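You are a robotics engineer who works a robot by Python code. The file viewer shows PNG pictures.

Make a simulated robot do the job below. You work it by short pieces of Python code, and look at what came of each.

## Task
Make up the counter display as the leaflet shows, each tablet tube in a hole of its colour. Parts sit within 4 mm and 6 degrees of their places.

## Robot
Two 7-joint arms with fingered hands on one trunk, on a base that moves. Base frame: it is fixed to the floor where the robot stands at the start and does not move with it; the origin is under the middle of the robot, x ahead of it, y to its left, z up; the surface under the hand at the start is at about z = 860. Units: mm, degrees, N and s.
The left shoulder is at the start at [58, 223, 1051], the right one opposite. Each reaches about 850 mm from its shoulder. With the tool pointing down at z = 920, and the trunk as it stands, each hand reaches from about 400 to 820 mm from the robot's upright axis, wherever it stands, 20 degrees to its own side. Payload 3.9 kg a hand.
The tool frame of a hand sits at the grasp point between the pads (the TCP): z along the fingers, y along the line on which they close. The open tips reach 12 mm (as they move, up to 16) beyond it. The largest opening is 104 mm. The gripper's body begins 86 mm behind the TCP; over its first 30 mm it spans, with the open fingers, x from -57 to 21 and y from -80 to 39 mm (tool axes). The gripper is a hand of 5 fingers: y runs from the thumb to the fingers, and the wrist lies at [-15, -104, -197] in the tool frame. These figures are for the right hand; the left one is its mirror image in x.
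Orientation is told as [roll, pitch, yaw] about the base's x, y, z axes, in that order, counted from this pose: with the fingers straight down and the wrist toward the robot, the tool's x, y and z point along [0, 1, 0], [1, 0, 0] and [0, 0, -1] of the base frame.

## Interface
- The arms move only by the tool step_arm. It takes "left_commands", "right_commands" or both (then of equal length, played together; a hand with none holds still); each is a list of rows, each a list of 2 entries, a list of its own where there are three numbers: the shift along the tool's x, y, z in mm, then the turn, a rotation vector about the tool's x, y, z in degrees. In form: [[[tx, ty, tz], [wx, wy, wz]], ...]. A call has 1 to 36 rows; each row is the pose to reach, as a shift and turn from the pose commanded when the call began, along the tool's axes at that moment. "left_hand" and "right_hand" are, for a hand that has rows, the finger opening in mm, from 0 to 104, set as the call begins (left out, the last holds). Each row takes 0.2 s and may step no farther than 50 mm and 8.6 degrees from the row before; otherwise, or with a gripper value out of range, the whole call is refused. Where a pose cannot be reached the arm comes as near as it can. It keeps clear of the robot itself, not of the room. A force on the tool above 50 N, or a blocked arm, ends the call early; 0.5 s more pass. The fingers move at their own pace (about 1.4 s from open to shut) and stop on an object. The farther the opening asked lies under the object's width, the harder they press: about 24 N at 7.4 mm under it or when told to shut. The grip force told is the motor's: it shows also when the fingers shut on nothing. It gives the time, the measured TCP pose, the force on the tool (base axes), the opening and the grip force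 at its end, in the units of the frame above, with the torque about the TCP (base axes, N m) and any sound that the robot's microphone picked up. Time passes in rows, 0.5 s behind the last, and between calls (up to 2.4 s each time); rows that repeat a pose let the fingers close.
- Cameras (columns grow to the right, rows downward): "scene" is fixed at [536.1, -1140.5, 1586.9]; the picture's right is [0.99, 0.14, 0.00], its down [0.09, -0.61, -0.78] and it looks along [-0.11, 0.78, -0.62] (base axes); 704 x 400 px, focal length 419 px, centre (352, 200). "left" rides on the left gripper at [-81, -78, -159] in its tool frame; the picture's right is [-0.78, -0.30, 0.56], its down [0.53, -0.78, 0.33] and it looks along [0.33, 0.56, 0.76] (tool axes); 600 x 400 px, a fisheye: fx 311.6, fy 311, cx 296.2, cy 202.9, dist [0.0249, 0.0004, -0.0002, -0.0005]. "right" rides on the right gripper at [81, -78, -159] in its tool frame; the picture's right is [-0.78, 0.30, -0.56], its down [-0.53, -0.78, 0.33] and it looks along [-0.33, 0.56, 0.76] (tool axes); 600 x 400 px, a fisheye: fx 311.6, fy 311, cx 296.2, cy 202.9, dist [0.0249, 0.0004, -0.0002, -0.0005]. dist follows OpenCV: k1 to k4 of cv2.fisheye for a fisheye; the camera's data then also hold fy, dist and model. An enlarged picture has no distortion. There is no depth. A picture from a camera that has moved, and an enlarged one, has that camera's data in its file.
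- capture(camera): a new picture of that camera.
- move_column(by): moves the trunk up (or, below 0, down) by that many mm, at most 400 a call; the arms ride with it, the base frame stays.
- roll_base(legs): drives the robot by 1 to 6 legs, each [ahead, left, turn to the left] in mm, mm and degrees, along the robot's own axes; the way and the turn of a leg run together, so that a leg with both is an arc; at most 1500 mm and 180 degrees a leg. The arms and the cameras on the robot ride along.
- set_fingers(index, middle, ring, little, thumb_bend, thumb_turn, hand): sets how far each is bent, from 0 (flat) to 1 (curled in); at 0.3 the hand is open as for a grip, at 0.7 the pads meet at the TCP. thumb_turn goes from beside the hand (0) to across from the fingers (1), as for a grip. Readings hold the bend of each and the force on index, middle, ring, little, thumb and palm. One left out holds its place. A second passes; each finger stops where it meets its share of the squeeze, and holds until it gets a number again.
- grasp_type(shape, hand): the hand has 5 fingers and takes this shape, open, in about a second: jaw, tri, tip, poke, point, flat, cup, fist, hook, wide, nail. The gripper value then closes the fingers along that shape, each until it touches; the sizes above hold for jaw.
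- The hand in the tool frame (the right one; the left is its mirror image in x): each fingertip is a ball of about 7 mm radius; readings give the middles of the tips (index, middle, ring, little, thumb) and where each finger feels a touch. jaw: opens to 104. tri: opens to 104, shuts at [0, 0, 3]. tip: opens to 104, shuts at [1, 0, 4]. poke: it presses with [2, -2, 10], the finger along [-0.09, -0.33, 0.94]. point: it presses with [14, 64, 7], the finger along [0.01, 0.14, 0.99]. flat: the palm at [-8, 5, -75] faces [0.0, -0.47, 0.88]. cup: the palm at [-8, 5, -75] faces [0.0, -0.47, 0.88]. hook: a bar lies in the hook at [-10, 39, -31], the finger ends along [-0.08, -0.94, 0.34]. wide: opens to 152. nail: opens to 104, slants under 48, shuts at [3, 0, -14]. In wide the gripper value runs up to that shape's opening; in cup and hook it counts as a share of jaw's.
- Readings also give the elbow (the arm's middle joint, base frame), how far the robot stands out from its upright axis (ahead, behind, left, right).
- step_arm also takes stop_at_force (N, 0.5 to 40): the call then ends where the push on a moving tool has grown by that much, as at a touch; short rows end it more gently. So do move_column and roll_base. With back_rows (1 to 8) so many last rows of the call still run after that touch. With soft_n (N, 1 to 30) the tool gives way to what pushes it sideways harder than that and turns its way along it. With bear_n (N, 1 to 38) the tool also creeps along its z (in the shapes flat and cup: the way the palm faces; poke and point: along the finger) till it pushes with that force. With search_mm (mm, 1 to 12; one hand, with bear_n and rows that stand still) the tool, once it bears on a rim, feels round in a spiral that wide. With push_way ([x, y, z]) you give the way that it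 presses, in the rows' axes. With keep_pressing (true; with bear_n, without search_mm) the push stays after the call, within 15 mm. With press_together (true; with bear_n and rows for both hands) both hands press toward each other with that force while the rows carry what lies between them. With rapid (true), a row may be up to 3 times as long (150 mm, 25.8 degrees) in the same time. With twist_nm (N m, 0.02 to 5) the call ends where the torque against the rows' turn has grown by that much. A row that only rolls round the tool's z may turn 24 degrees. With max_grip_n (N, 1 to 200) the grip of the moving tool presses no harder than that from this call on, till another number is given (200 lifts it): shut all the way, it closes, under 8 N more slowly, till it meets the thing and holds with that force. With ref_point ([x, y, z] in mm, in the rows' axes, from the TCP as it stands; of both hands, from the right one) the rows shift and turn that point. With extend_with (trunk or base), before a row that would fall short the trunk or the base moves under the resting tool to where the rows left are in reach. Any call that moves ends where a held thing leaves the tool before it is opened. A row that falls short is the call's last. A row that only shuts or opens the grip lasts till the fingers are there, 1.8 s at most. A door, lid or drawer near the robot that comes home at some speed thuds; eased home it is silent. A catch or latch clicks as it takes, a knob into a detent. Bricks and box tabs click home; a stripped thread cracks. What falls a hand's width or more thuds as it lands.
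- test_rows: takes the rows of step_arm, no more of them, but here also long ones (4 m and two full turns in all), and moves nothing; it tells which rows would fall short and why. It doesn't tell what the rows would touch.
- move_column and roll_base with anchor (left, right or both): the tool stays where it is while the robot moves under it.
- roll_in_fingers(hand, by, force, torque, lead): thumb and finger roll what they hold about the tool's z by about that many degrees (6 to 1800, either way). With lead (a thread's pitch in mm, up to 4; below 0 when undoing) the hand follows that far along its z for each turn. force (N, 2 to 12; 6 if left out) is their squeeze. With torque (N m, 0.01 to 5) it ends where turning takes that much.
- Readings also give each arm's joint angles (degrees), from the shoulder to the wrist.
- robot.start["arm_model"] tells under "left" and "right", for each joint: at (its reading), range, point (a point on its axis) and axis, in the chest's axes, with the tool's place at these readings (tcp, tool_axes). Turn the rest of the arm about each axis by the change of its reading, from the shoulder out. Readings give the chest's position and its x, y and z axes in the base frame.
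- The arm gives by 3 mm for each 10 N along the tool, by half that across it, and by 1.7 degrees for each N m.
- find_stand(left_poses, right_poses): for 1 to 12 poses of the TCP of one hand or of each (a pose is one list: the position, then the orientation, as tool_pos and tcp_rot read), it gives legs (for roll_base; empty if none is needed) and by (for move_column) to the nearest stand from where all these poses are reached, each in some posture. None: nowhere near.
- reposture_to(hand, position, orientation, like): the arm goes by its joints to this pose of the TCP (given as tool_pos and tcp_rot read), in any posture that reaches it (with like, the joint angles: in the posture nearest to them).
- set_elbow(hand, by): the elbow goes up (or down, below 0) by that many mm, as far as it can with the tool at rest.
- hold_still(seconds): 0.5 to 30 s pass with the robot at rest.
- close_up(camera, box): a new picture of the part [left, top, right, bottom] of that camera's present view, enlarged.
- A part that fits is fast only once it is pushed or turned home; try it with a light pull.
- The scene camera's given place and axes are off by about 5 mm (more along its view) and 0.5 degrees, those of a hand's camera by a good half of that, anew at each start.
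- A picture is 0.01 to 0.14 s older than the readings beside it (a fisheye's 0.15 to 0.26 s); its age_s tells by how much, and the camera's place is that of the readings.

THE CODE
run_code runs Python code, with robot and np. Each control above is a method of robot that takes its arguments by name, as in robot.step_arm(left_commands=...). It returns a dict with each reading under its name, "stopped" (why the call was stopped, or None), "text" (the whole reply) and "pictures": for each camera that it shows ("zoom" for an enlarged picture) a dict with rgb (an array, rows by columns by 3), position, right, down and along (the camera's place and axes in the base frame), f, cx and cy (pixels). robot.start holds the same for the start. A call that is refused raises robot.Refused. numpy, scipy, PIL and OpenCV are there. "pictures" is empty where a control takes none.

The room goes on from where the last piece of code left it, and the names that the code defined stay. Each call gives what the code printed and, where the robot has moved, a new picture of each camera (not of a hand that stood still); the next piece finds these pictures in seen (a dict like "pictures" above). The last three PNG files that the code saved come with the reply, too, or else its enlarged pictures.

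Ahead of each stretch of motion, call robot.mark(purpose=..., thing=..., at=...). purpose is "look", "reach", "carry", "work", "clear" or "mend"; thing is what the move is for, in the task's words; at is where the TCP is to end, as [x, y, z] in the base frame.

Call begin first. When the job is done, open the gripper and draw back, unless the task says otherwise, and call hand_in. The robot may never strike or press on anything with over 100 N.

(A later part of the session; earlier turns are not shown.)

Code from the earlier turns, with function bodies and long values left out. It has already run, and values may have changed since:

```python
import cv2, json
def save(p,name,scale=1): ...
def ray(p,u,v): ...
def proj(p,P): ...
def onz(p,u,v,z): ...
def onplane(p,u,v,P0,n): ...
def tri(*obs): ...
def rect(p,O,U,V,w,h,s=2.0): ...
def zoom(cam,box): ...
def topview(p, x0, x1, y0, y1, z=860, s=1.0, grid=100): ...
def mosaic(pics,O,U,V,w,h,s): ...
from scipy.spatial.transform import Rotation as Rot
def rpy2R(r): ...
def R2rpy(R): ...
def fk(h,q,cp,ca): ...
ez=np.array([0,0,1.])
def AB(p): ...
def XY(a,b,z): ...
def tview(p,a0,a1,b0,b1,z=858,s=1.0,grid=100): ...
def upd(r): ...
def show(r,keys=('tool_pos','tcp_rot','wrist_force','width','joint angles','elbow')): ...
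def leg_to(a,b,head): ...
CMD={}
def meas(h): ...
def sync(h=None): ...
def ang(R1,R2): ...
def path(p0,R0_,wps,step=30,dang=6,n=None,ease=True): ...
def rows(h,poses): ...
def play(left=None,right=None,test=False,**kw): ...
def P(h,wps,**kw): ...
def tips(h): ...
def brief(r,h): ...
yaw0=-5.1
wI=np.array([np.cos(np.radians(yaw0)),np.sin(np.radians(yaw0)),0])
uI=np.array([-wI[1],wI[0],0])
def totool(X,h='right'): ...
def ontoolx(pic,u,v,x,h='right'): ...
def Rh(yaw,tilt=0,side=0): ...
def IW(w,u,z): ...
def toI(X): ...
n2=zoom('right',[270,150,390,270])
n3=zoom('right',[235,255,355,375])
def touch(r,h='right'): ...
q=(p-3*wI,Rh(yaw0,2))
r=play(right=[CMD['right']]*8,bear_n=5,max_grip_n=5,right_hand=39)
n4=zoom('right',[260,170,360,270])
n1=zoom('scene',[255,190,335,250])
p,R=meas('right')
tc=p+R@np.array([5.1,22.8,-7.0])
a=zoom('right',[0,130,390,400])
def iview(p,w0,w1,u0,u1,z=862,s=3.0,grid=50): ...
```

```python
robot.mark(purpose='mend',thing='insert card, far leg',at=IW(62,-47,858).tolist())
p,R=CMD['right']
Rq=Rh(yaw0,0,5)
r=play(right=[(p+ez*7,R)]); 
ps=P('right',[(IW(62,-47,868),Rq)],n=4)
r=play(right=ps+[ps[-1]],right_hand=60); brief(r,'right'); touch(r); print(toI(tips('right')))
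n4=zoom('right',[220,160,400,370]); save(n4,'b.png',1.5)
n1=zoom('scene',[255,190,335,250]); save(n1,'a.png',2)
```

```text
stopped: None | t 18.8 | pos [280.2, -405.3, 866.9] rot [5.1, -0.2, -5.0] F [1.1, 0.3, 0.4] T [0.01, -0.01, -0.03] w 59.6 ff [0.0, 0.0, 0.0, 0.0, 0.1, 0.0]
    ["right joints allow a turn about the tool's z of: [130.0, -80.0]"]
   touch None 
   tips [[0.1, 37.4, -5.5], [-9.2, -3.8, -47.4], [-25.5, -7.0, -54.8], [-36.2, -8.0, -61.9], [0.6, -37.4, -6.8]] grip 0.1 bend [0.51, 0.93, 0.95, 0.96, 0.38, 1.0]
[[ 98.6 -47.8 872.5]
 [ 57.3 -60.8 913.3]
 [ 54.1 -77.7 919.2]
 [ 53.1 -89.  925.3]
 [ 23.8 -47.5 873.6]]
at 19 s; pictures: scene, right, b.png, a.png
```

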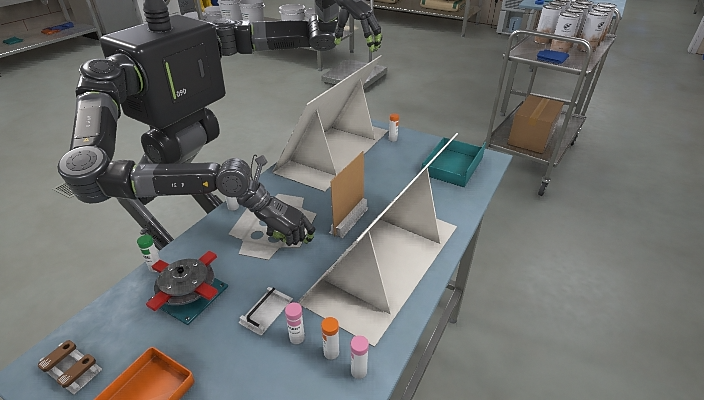

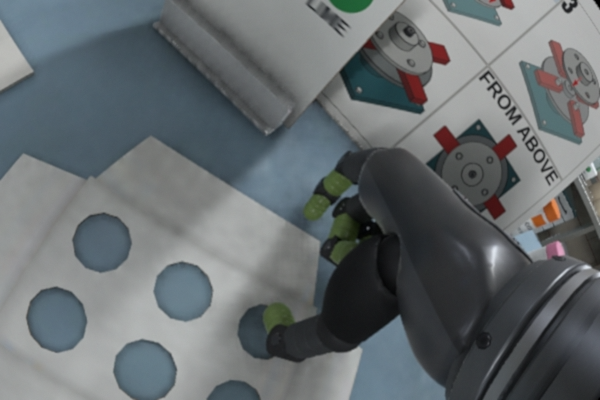

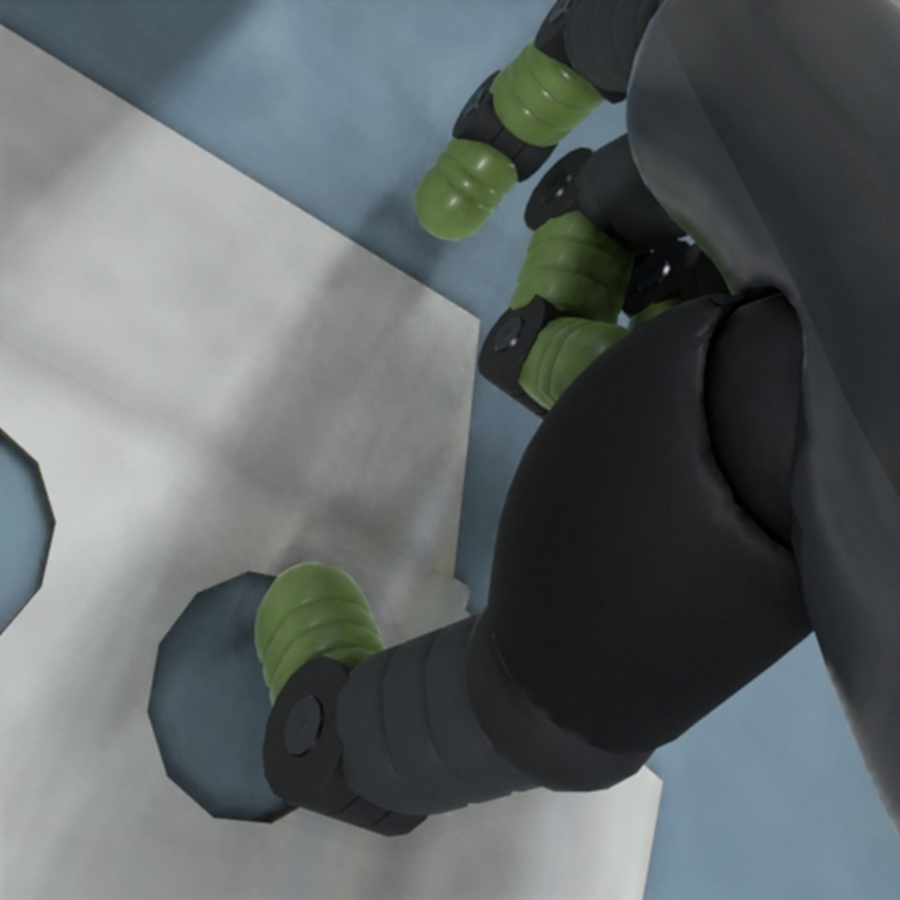

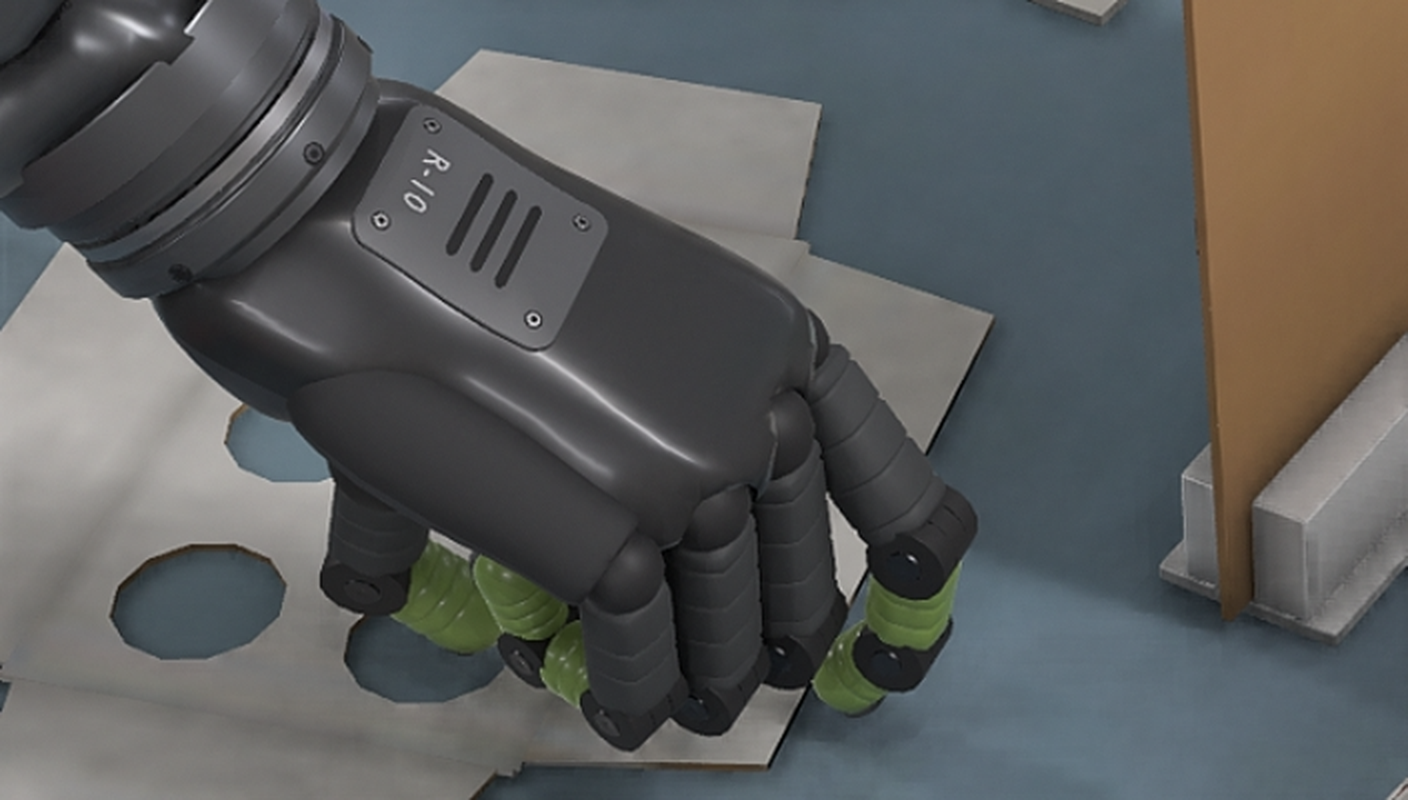

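```python
robot.mark(purpose='work',thing='fold the far leg of the insert',at=IW(45,-47,885).tolist())
ps=P('right',[(IW(60.5,-47,860),Rq)],n=2)
r=play(right=ps+[ps[-1]]*5,right_hand=55,bear_n=4); brief(r,'right'); touch(r); print(toI(tips('right')))
n4=zoom('right',[220,160,400,370]); save(n4,'a.png',1.5)
```

```text
stopped: None | t 20.8 | pos [279.1, -405.4, 858.8] rot [5.1, -0.1, -5.0] F [-0.7, 0.2, 1.8] T [-0.01, 0.03, 0.0] w 54.5 ff [0.0, 0.0, 0.0, 0.1, 1.1, 0.0]
    ["right joints allow a turn about the tool's z of: [130.0, -80.0]"]
   touch [None, None, None, None, [-3.6, -32.5, -0.9]] 
   tips [[-0.2, 33.5, -8.2], [-9.3, -3.3, -46.6], [-25.2, -7.6, -56.5], [-37.6, -7.5, -61.8], [-0.8, -36.0, -9.8]] grip 0.0 bend [0.54, 0.93, 0.96, 0.96, 0.38, 1.0]
[[ 93.7 -48.5 867. ]
 [ 56.8 -61.1 904.4]
 [ 52.5 -77.8 912.8]
 [ 52.6 -90.6 917. ]
 [ 24.2 -49.4 868.4]]
at 21 s; pictures: scene, right, a.png
```

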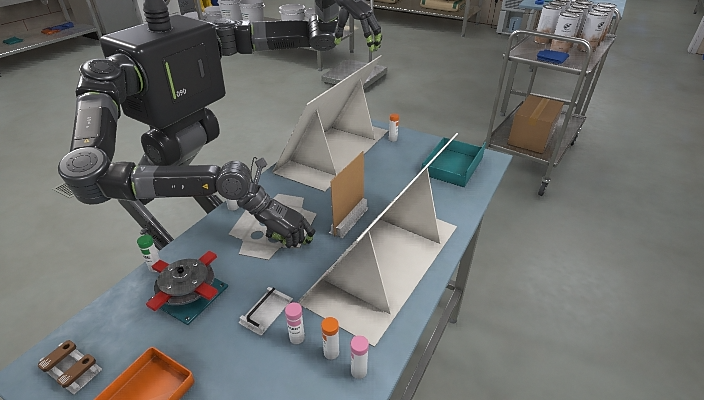

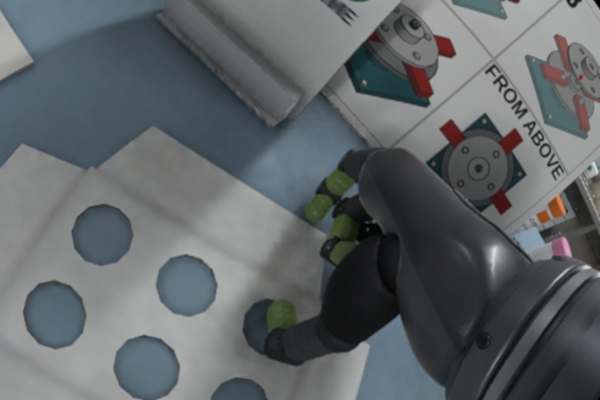

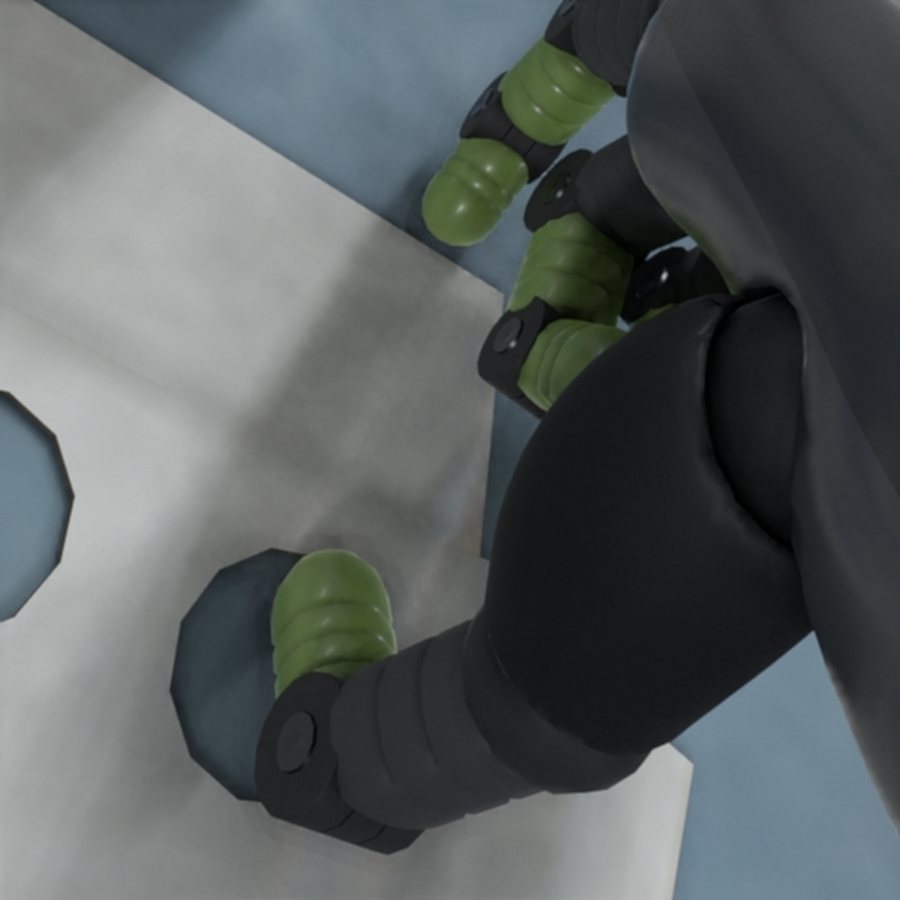

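```python
p,R=CMD['right']
Rq=Rh(yaw0,1.5,5)
r=play(right=[(p+1.0*wI,Rq)]*6,bear_n=5); brief(r,'right'); touch(r); print(toI(tips('right')))
p,R=CMD['right']
r=play(right=[(p-ez*d,R) for d in (0.7,1.5,2.2,3,3,3,3,3,3)],right_hand=42,bear_n=5,max_grip_n=6); brief(r,'right'); touch(r); print(toI(tips('right')))
n4=zoom('right',[220,160,400,370]); save(n4,'a.png',1.5)
n1=zoom('scene',[265,205,325,245]); save(n1,'b.png',2)
```

```text
stopped: None | t 22.1 | pos [281.3, -405.6, 859.8] rot [4.7, 1.0, -5.1] F [-1.1, -0.6, 4.7] T [-0.02, -0.15, -0.06] w 54.5 ff [4.5, 0.1, 0.0, 0.0, 0.4, 0.0]
    ["right joints allow a turn about the tool's z of: [130.0, -70.0]"]
   touch [[4.8, 32.1, -0.3], None, None, None, [-2.8, -31.7, -0.2]] 
   tips [[-0.6, 33.1, -8.7], [-9.3, -3.3, -46.6], [-25.2, -7.6, -56.5], [-37.6, -7.5, -61.8], [0.1, -34.6, -10.1]] grip 0.0 bend [0.55, 0.93, 0.95, 0.96, 0.38, 1.0]
[[ 95.6 -49.  867.8]
 [ 59.9 -60.7 905.5]
 [ 55.7 -77.4 914.2]
 [ 55.9 -90.2 918.4]
 [ 28.  -48.4 870.5]]
stopped: None | t 24.3 | pos [280.8, -405.0, 855.2] rot [4.8, 1.1, -5.0] F [0.5, -0.2, 5.3] T [0.01, -0.06, -0.02] w 50.0 ff [8.2, 0.0, 0.0, 0.1, 6.4, 0.0]
    ["right joints allow a turn about the tool's z of: [130.0, -70.0]"]
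   touch [[-1.8, 28.5, -5.9], None, None, None, [-1.7, -29.0, -5.3]] 
   tips [[1.4, 32.2, -11.4], [-8.2, -3.4, -59.2], [-24.2, -5.8, -64.9], [-37.1, -5.9, -70.5], [0.6, -31.8, -13.0]] grip 6.0 bend [0.58, 1.0, 1.0, 1.0, 0.38, 1.0]
[[ 94.2 -46.6 866.1]
 [ 59.6 -60.2 913.6]
 [ 57.3 -76.6 917.9]
 [ 57.3 -90.  922.4]
 [ 30.3 -47.6 868.8]]
at 24 s; pictures: scene, right, a.png, b.png
```

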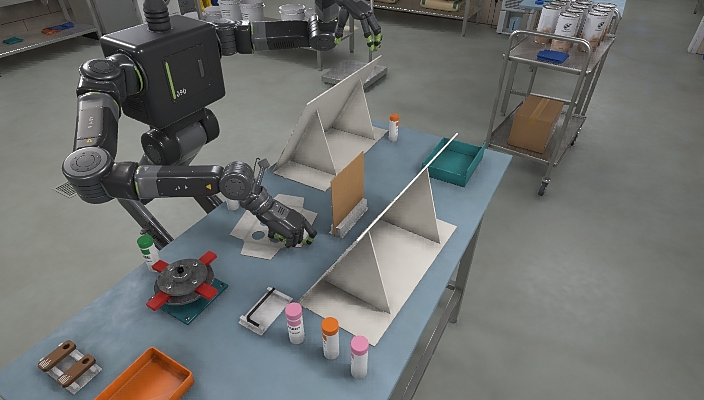

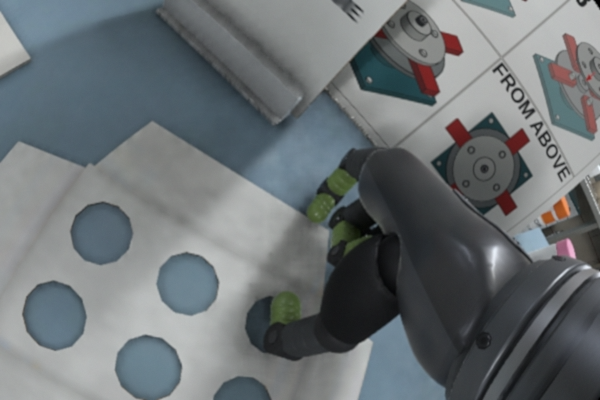

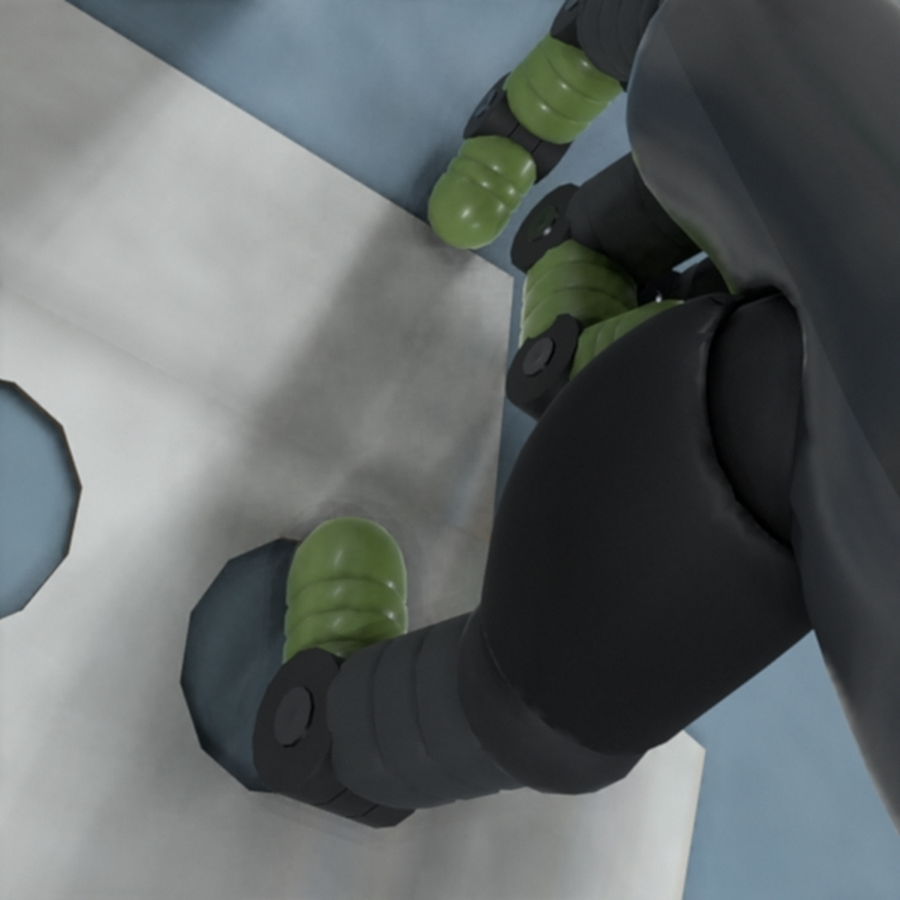

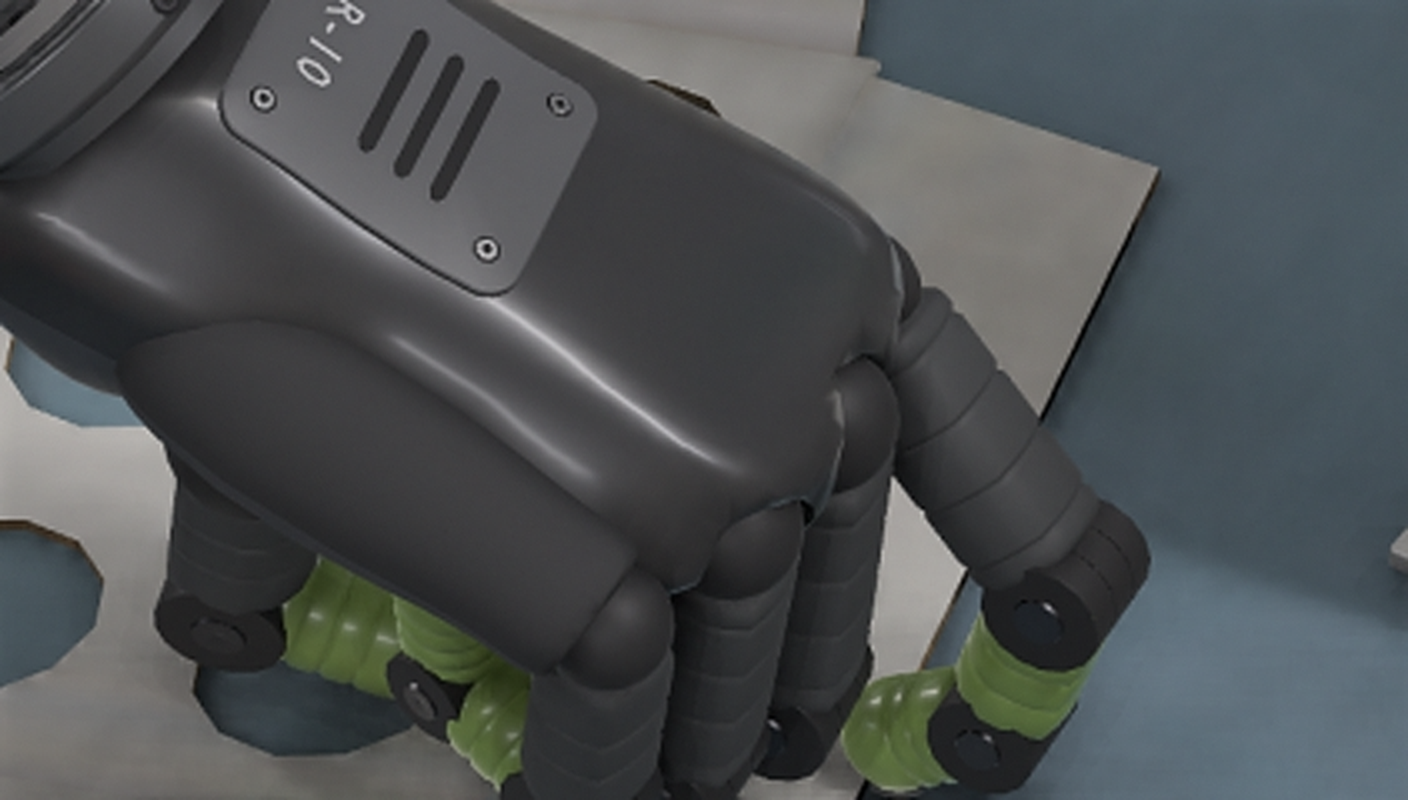

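```python
def about(pose,pivot,axis,deg,shift=np.zeros(3)):
    p,R=pose; Q=Rot.from_rotvec(np.array(axis)/np.linalg.norm(axis)*np.radians(deg)).as_matrix()
    return (pivot+Q@(p-pivot)+shift,Q@R)
p,R=CMD['right']
piv=p+R@np.array([0,-29,-5])
ps=[about((p,R),piv,uI,-d) for d in (1.5,3.5,5.5,7.5,9.5,11,12,12)]
r=play(right=ps,bear_n=4,push_way=(R.T@-ez).tolist()); brief(r,'right'); touch(r); print(toI(tips('right')))
n4=zoom('right',[220,160,400,370]); save(n4,'a.png',1.5)
n1=zoom('scene',[235,190,335,260]); save(n1,'b.png',2)
```

```text
stopped: None | t 26.1 | pos [281.4, -405.6, 860.5] rot [5.0, -10.0, -4.9] F [-1.8, 0.0, 5.3] T [0.0, 0.28, 0.03] w 50.0 ff [5.6, 0.0, 0.0, 0.1, 10.9, 0.0]
    ["right joints allow a turn about the tool's z of: [160.0, -100.0]"]
   touch [[-4.9, 30.3, -5.5], None, None, None, [-0.9, -30.2, -6.2]] 
   tips [[0.7, 33.2, -12.4], [-8.2, -3.4, -59.2], [-25.2, -4.8, -65.5], [-36.9, -5.1, -70.1], [0.9, -31.7, -14.1]] grip 6.4 bend [0.57, 1.0, 1.0, 1.0, 0.39, 1.0]
[[ 93.  -47.9 878.5]
 [ 49.1 -61.  917.3]
 [ 46.9 -78.5 921.8]
 [ 46.  -90.6 925.2]
 [ 28.8 -48.1 868.9]]
at 26 s; pictures: scene, right, a.png, b.png
```

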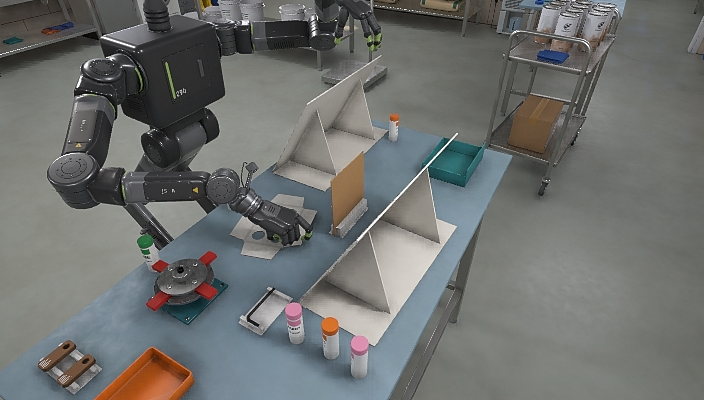

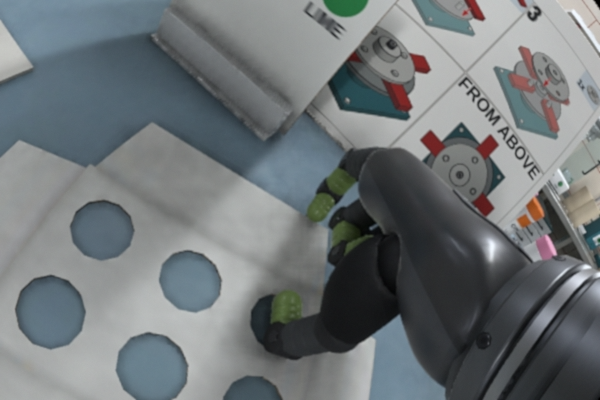

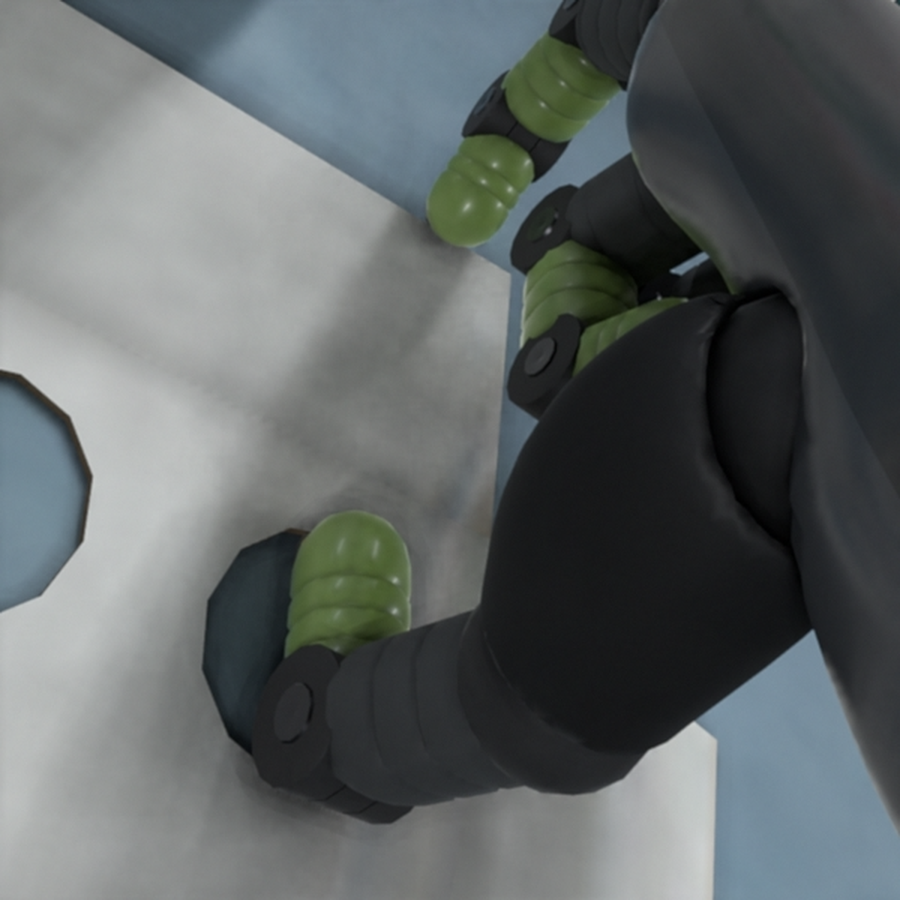

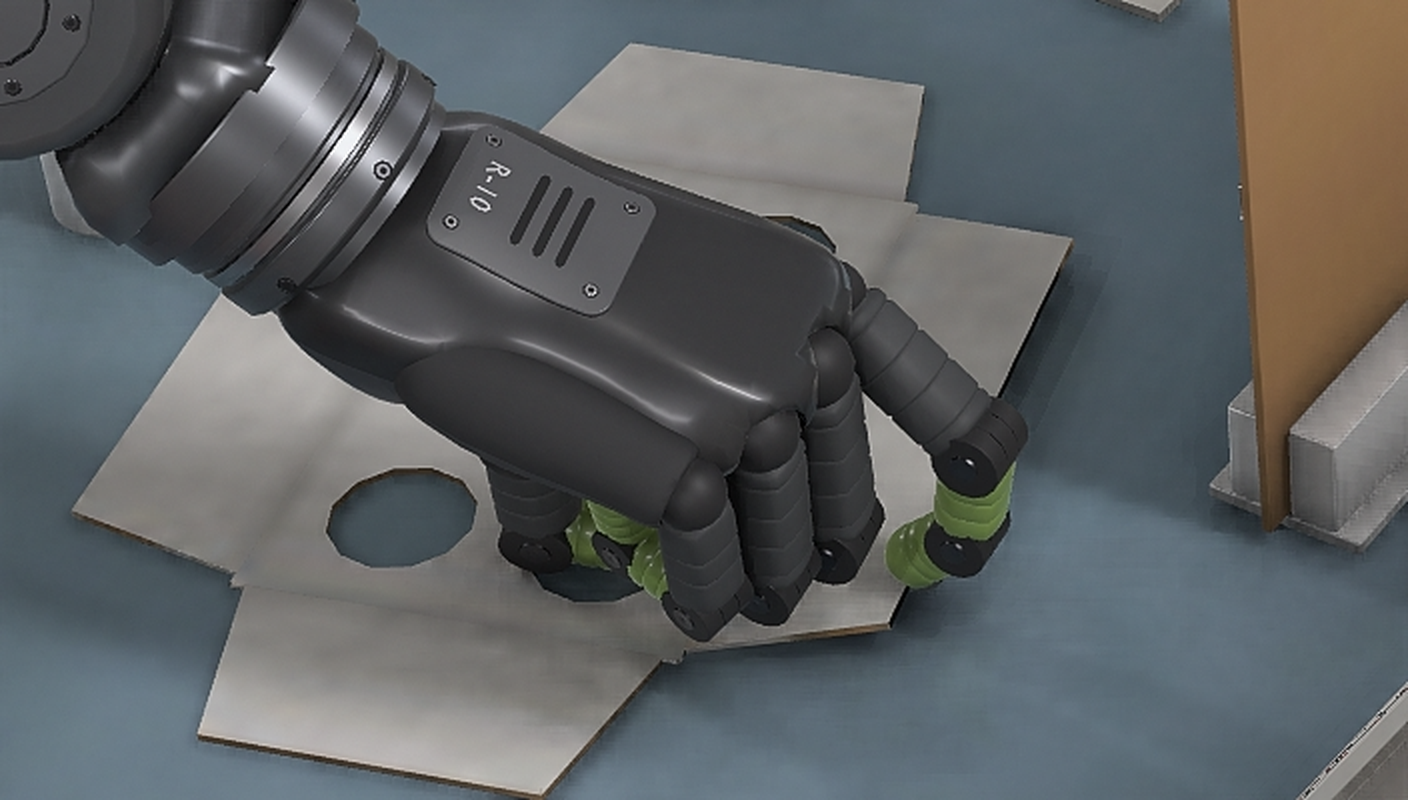

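```python
p,R=CMD['right']
piv=p+R@np.array([0,-54,-21])
ps=[about((p,R),piv,uI,-d,-wI*8*np.radians(d)) for d in (1,2.5,4,6,8,9.5,11,11)]
r=play(right=ps,bear_n=8,push_way=(R.T@-ez).tolist()); brief(r,'right'); touch(r); print(toI(tips('right')))
n4=zoom('right',[220,160,400,370]); save(n4,'a.png',1.5)
n1=zoom('scene',[205,165,345,265]); save(n1,'b.png',2)
```

```text
stopped: stopped in row 5 (right hand): the held thing left the tool; the commanded pose is now the measured one | t 27.6 | pos [280.8, -404.0, 861.4] rot [5.0, -14.1, -5.2] F [-0.7, -0.8, -0.3] T [-0.01, -0.02, 0.0] w 42.7 ff [0.0, 0.0, 0.0, 0.1, 0.0, 0.0]
    ["right joints allow a turn about the tool's z of: [180.0, -10.0]", 'stopped in row 5 (right hand): the held thing left the tool; the commanded pose is now the measured one']
   touch None 
   tips [[0.9, 28.0, -13.5], [-8.6, -4.1, -49.7], [-24.9, -7.3, -58.2], [-36.3, -7.2, -63.8], [1.4, -28.0, -14.6]] grip 0.0 bend [0.63, 0.94, 0.97, 0.98, 0.42, 1.0]
[[ 85.6 -46.4 881.3]
 [ 45.9 -59.  907.7]
 [ 41.  -75.9 913.7]
 [ 40.  -87.8 918.2]
 [ 31.  -45.9 868.8]]
at 28 s; pictures: scene, right, a.png, b.png
```

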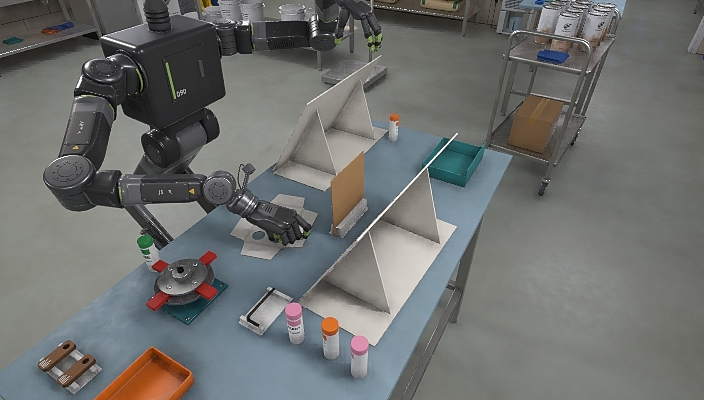

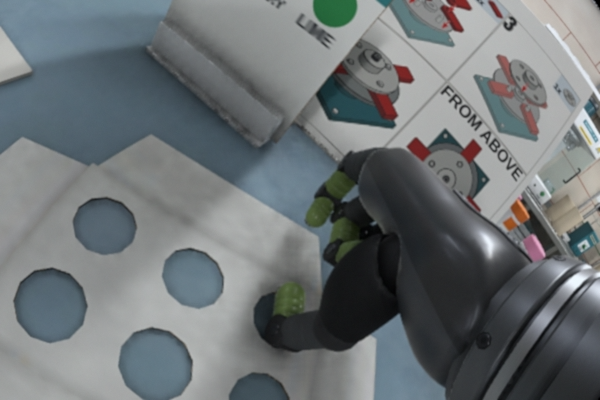

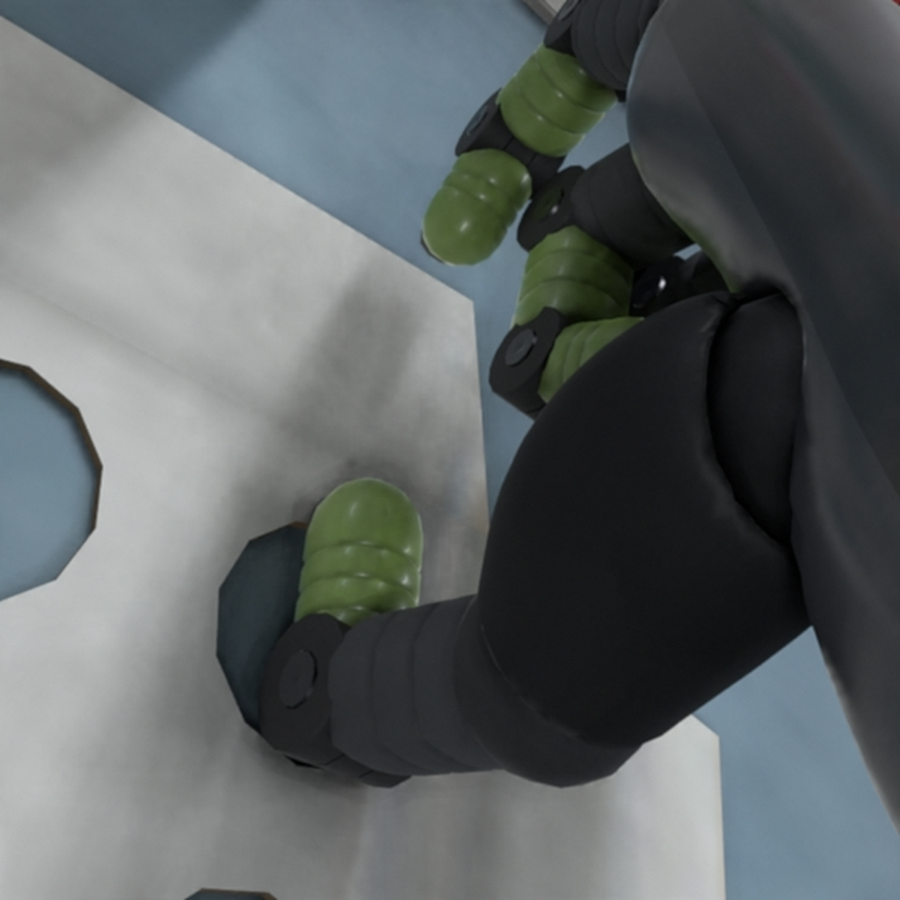

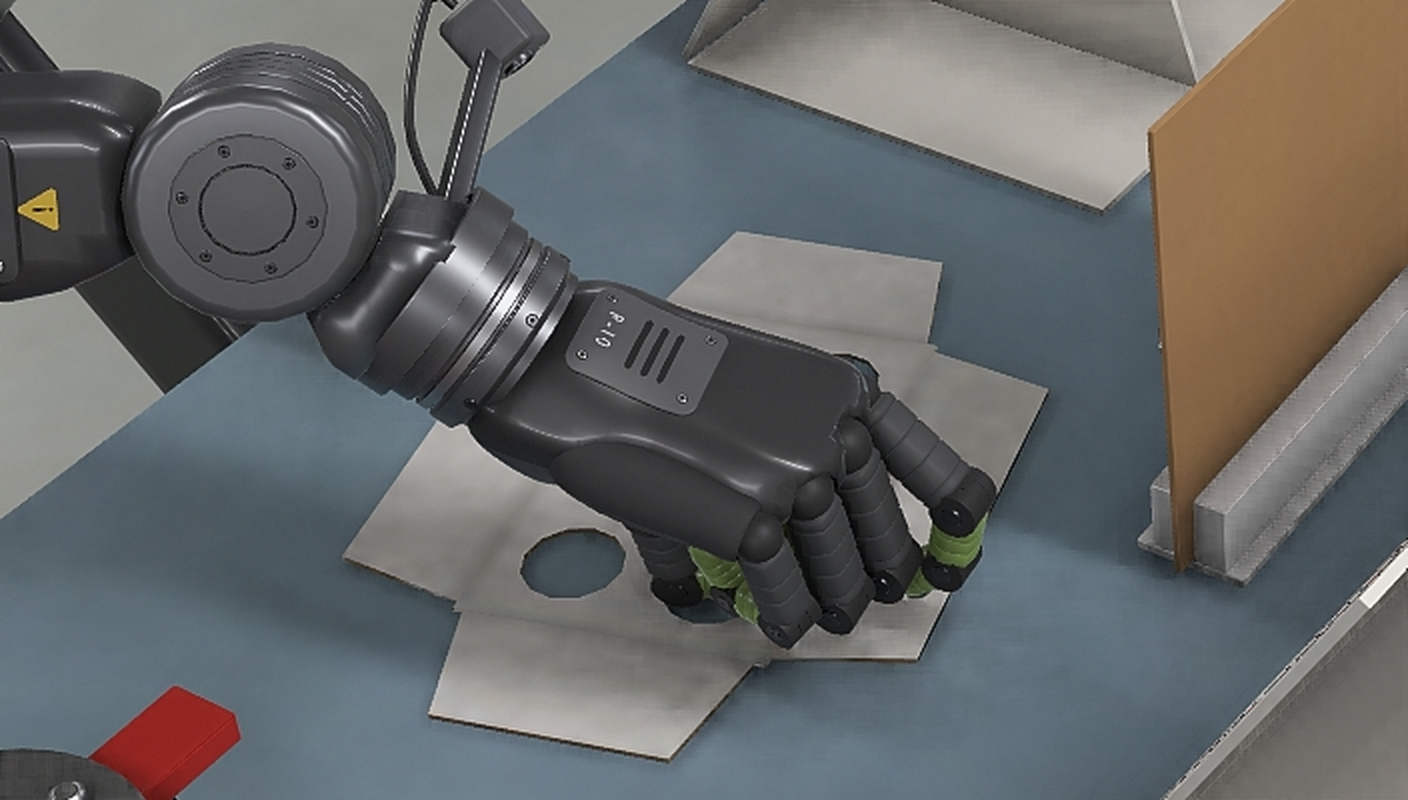

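```python
robot.mark(purpose='mend',thing='insert card, near leg',at=IW(-80,-48,872).tolist())
p,R=CMD['right']
ps=P('right',[(p+ez*12,Rh(yaw0-1,-10,3)),(IW(-80,-48,876),Rh(yaw0-3,0,0))],step=25,dang=5)
r=play(right=ps,right_hand=47); brief(r,'right'); touch(r)
r=upd(robot.set_fingers(hand='right',index=0.14)); brief(r,'right'); touch(r); print(r['right_shape'],toI(tips('right')))
a=zoom('right',[60,60,420,400]); save(iview(a,-130,160,-160,160,s=3.5),'a.png')
n1=zoom('scene',[205,185,325,265]); save(n1,'b.png',2)
```

```text
stopped: None | t 29.9 | pos [138.8, -391.9, 875.4] rot [-0.1, -0.4, -8.3] F [0.0, 0.0, -0.2] T [0.01, 0.0, 0.02] w 47.2 ff [0.0, 0.0, 0.0, 0.0, 0.0, 0.1]
    ["right joints allow a turn about the tool's z of: [130.0, -200.0]"]
   touch None 
   tips [[1.0, 30.6, -14.0], [-8.0, -3.8, -47.2], [-24.6, -6.4, -55.9], [-36.0, -7.7, -62.0], [1.0, -30.6, -15.5]] grip 0.0 bend [0.6, 0.93, 0.95, 0.96, 0.39, 1.0]
stopped: None | t 31.1 | pos [139.2, -392.2, 875.3] rot [-0.1, -0.4, -8.3] F [-0.7, -0.5, 1.0] T [0.01, 0.03, 0.01] w 51.9 ff [0.0, 0.0, 0.0, 0.0, 0.1, 0.0]
   touch None 
   tips [[4.8, 36.3, -11.2], [-8.0, -3.8, -47.2], [-24.6, -6.4, -55.9], [-36.0, -7.7, -62.0], [1.0, -30.6, -15.5]] grip 0.1 bend [0.54, 0.93, 0.95, 0.96, 0.39, 1.0]
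fingers [[ -43.9  -44.1  886.7]
 [ -84.9  -54.6  922.5]
 [ -88.5  -71.   931.2]
 [ -90.5  -82.3  937.3]
 [-110.9  -44.2  890.6]]
at 31 s; pictures: scene, right, a.png, b.png
```

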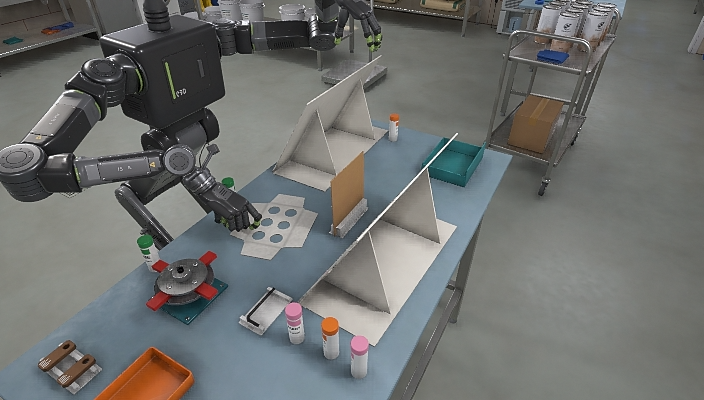

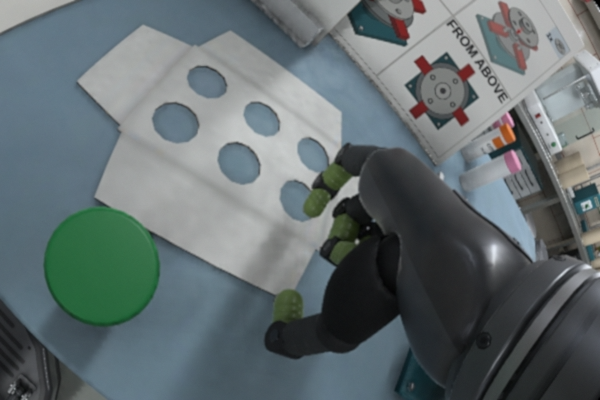

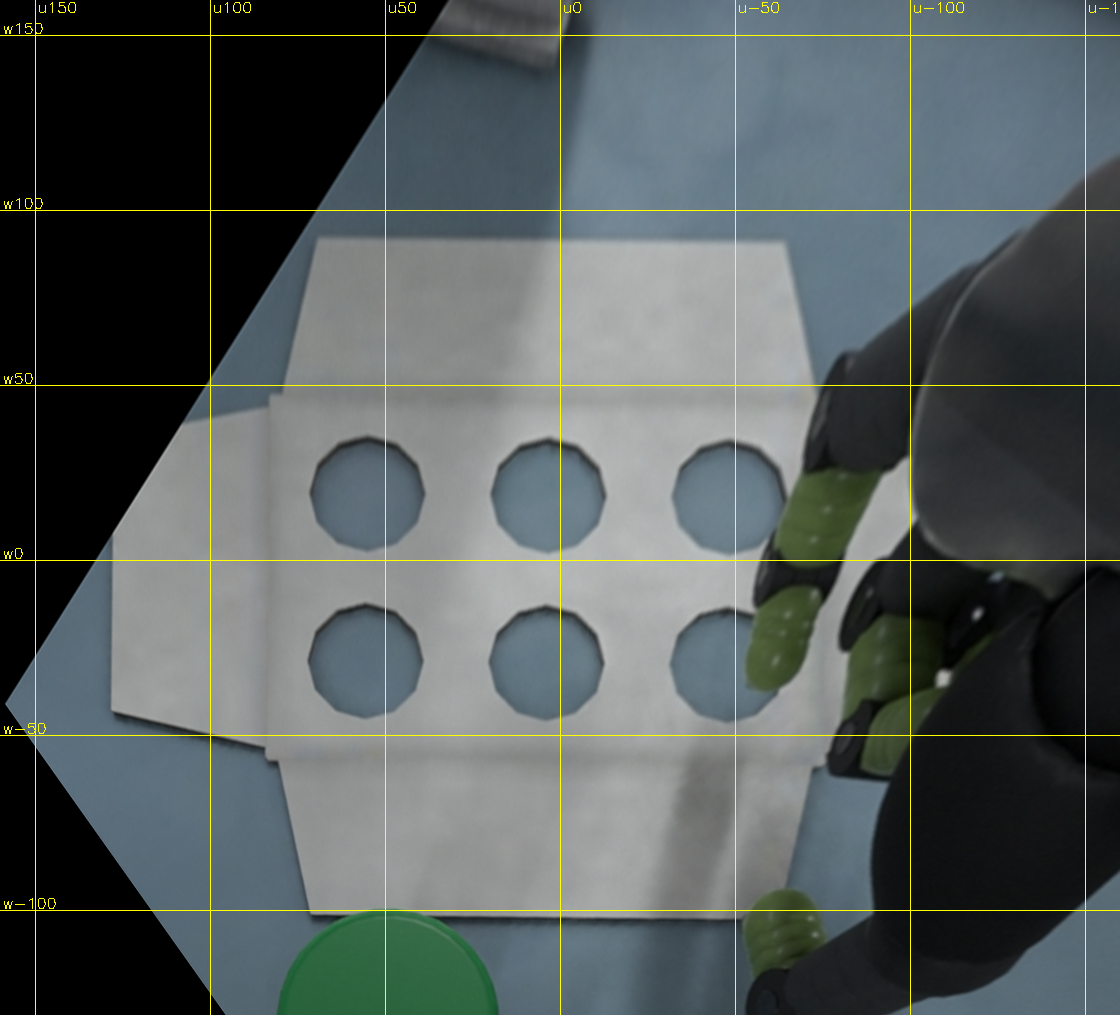

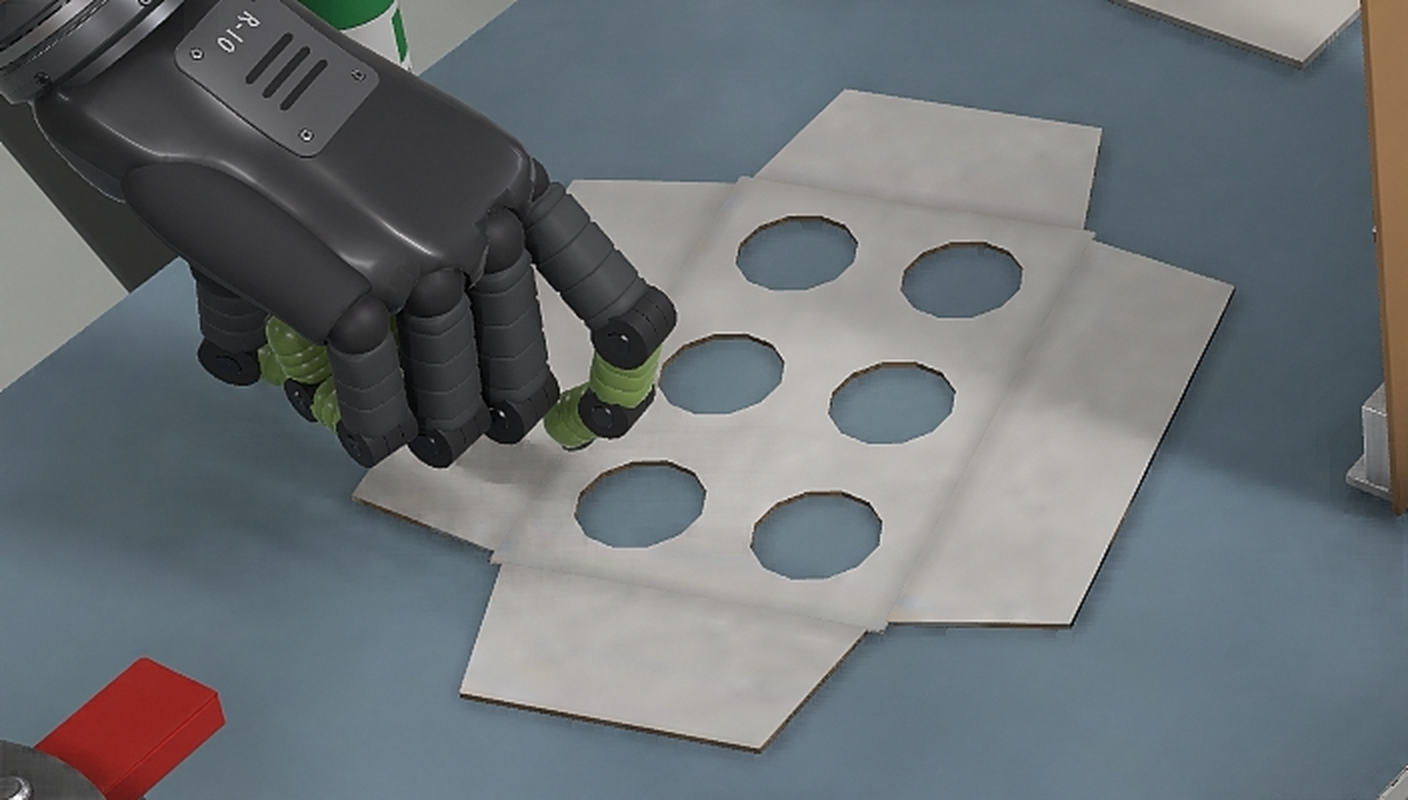

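```python
r=robot.capture(camera='right'); print(r['text'])
```

```text
taken
at 31 s; pictures: none, as the robot has not moved
```

```python
r=upd(robot.hold_still(seconds=0.5)); brief(r,'right'); touch(r)
```

```text
stopped: None | t 31.6 | pos [139.1, -392.2, 875.2] rot [-0.1, -0.4, -8.3] F [0.2, -0.5, -0.7] T [0.02, 0.03, 0.03] w 53.8 ff [0.0, 0.1, 0.0, 0.0, 0.0, 0.0]
   touch None 
   tips [[5.8, 38.3, -8.6], [-8.0, -3.8, -47.2], [-24.6, -6.4, -55.9], [-36.0, -7.7, -62.0], [1.0, -30.6, -15.5]] grip 0.2 bend [0.52, 0.93, 0.95, 0.96, 0.39, 1.0]
at 32 s; pictures: scene
```

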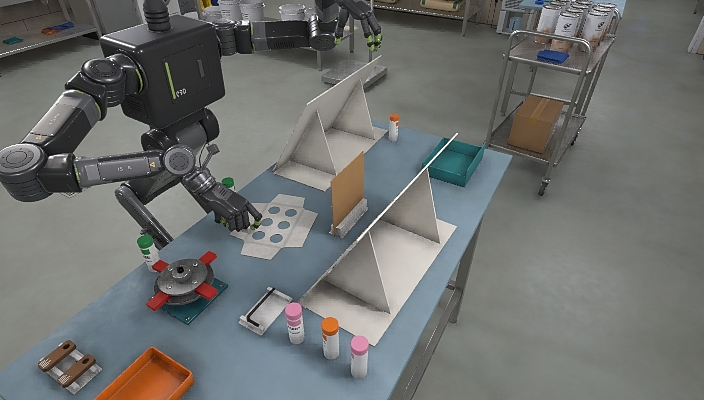

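```python
robot.mark(purpose='reach',thing='insert card, near leg',at=IW(-82,-50,856).tolist())
q=(IW(-82,-50,874),Rh(yaw0-3,0,0))
r=play(right=[q]*3,max_grip_n=15); brief(r,'right'); touch(r); print(toI(tips('right')))
```

```text
stopped: None | t 32.8 | pos [136.4, -395.7, 873.5] rot [-0.1, -0.4, -8.3] F [0.5, 0.2, -0.7] T [0.0, 0.01, 0.01] w 62.3 ff [0.0, 0.0, 0.0, 0.1, 0.1, 0.0]
    ["right joints allow a turn about the tool's z of: [130.0, -200.0]"]
   touch None 
   tips [[7.2, 45.6, -5.6], [-8.0, -3.8, -47.2], [-24.6, -6.4, -55.9], [-36.0, -7.7, -62.0], [1.0, -30.6, -15.5]] grip 0.1 bend [0.44, 0.93, 0.95, 0.96, 0.39, 1.0]
[[ -36.9  -46.   879.4]
 [ -87.4  -58.3  920.7]
 [ -91.   -74.7  929.4]
 [ -92.9  -86.   935.5]
 [-113.4  -47.9  888.8]]
at 33 s; pictures: scene, right
```

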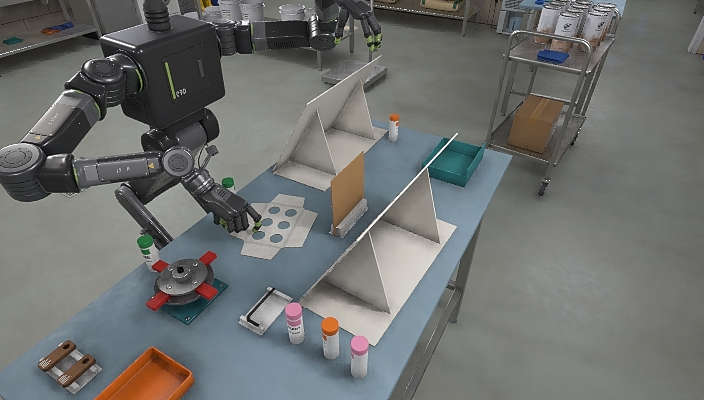

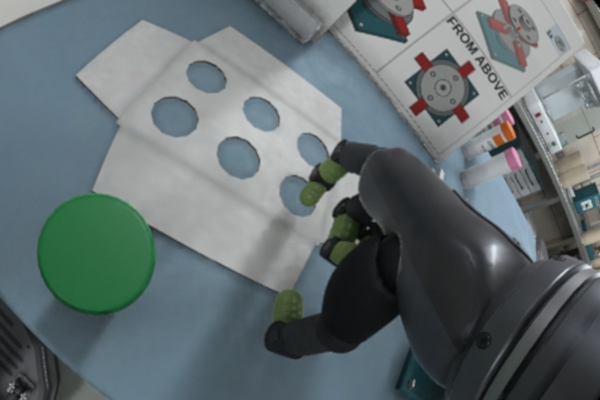

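```python
r=upd(robot.set_fingers(hand='right',index=0.14)); brief(r,'right'); touch(r); print(toI(tips('right')))
```

```text
stopped: None | t 34.1 | pos [136.5, -395.5, 873.6] rot [-0.1, -0.4, -8.3] F [0.4, 0.4, -0.2] T [0.02, 0.05, -0.01] w 71.7 ff [0.0, 0.0, 0.0, 0.1, 0.0, 0.0]
   touch None 
   tips [[6.9, 54.6, -3.6], [-8.0, -3.8, -47.2], [-24.6, -6.4, -55.9], [-36.0, -7.7, -62.0], [1.0, -30.6, -15.5]] grip 0.1 bend [0.36, 0.93, 0.95, 0.96, 0.39, 1.0]
[[ -27.9  -46.6  877.6]
 [ -87.3  -58.1  920.8]
 [ -90.9  -74.5  929.5]
 [ -92.9  -85.8  935.6]
 [-113.3  -47.7  888.9]]
at 34 s; pictures: scene, right
```

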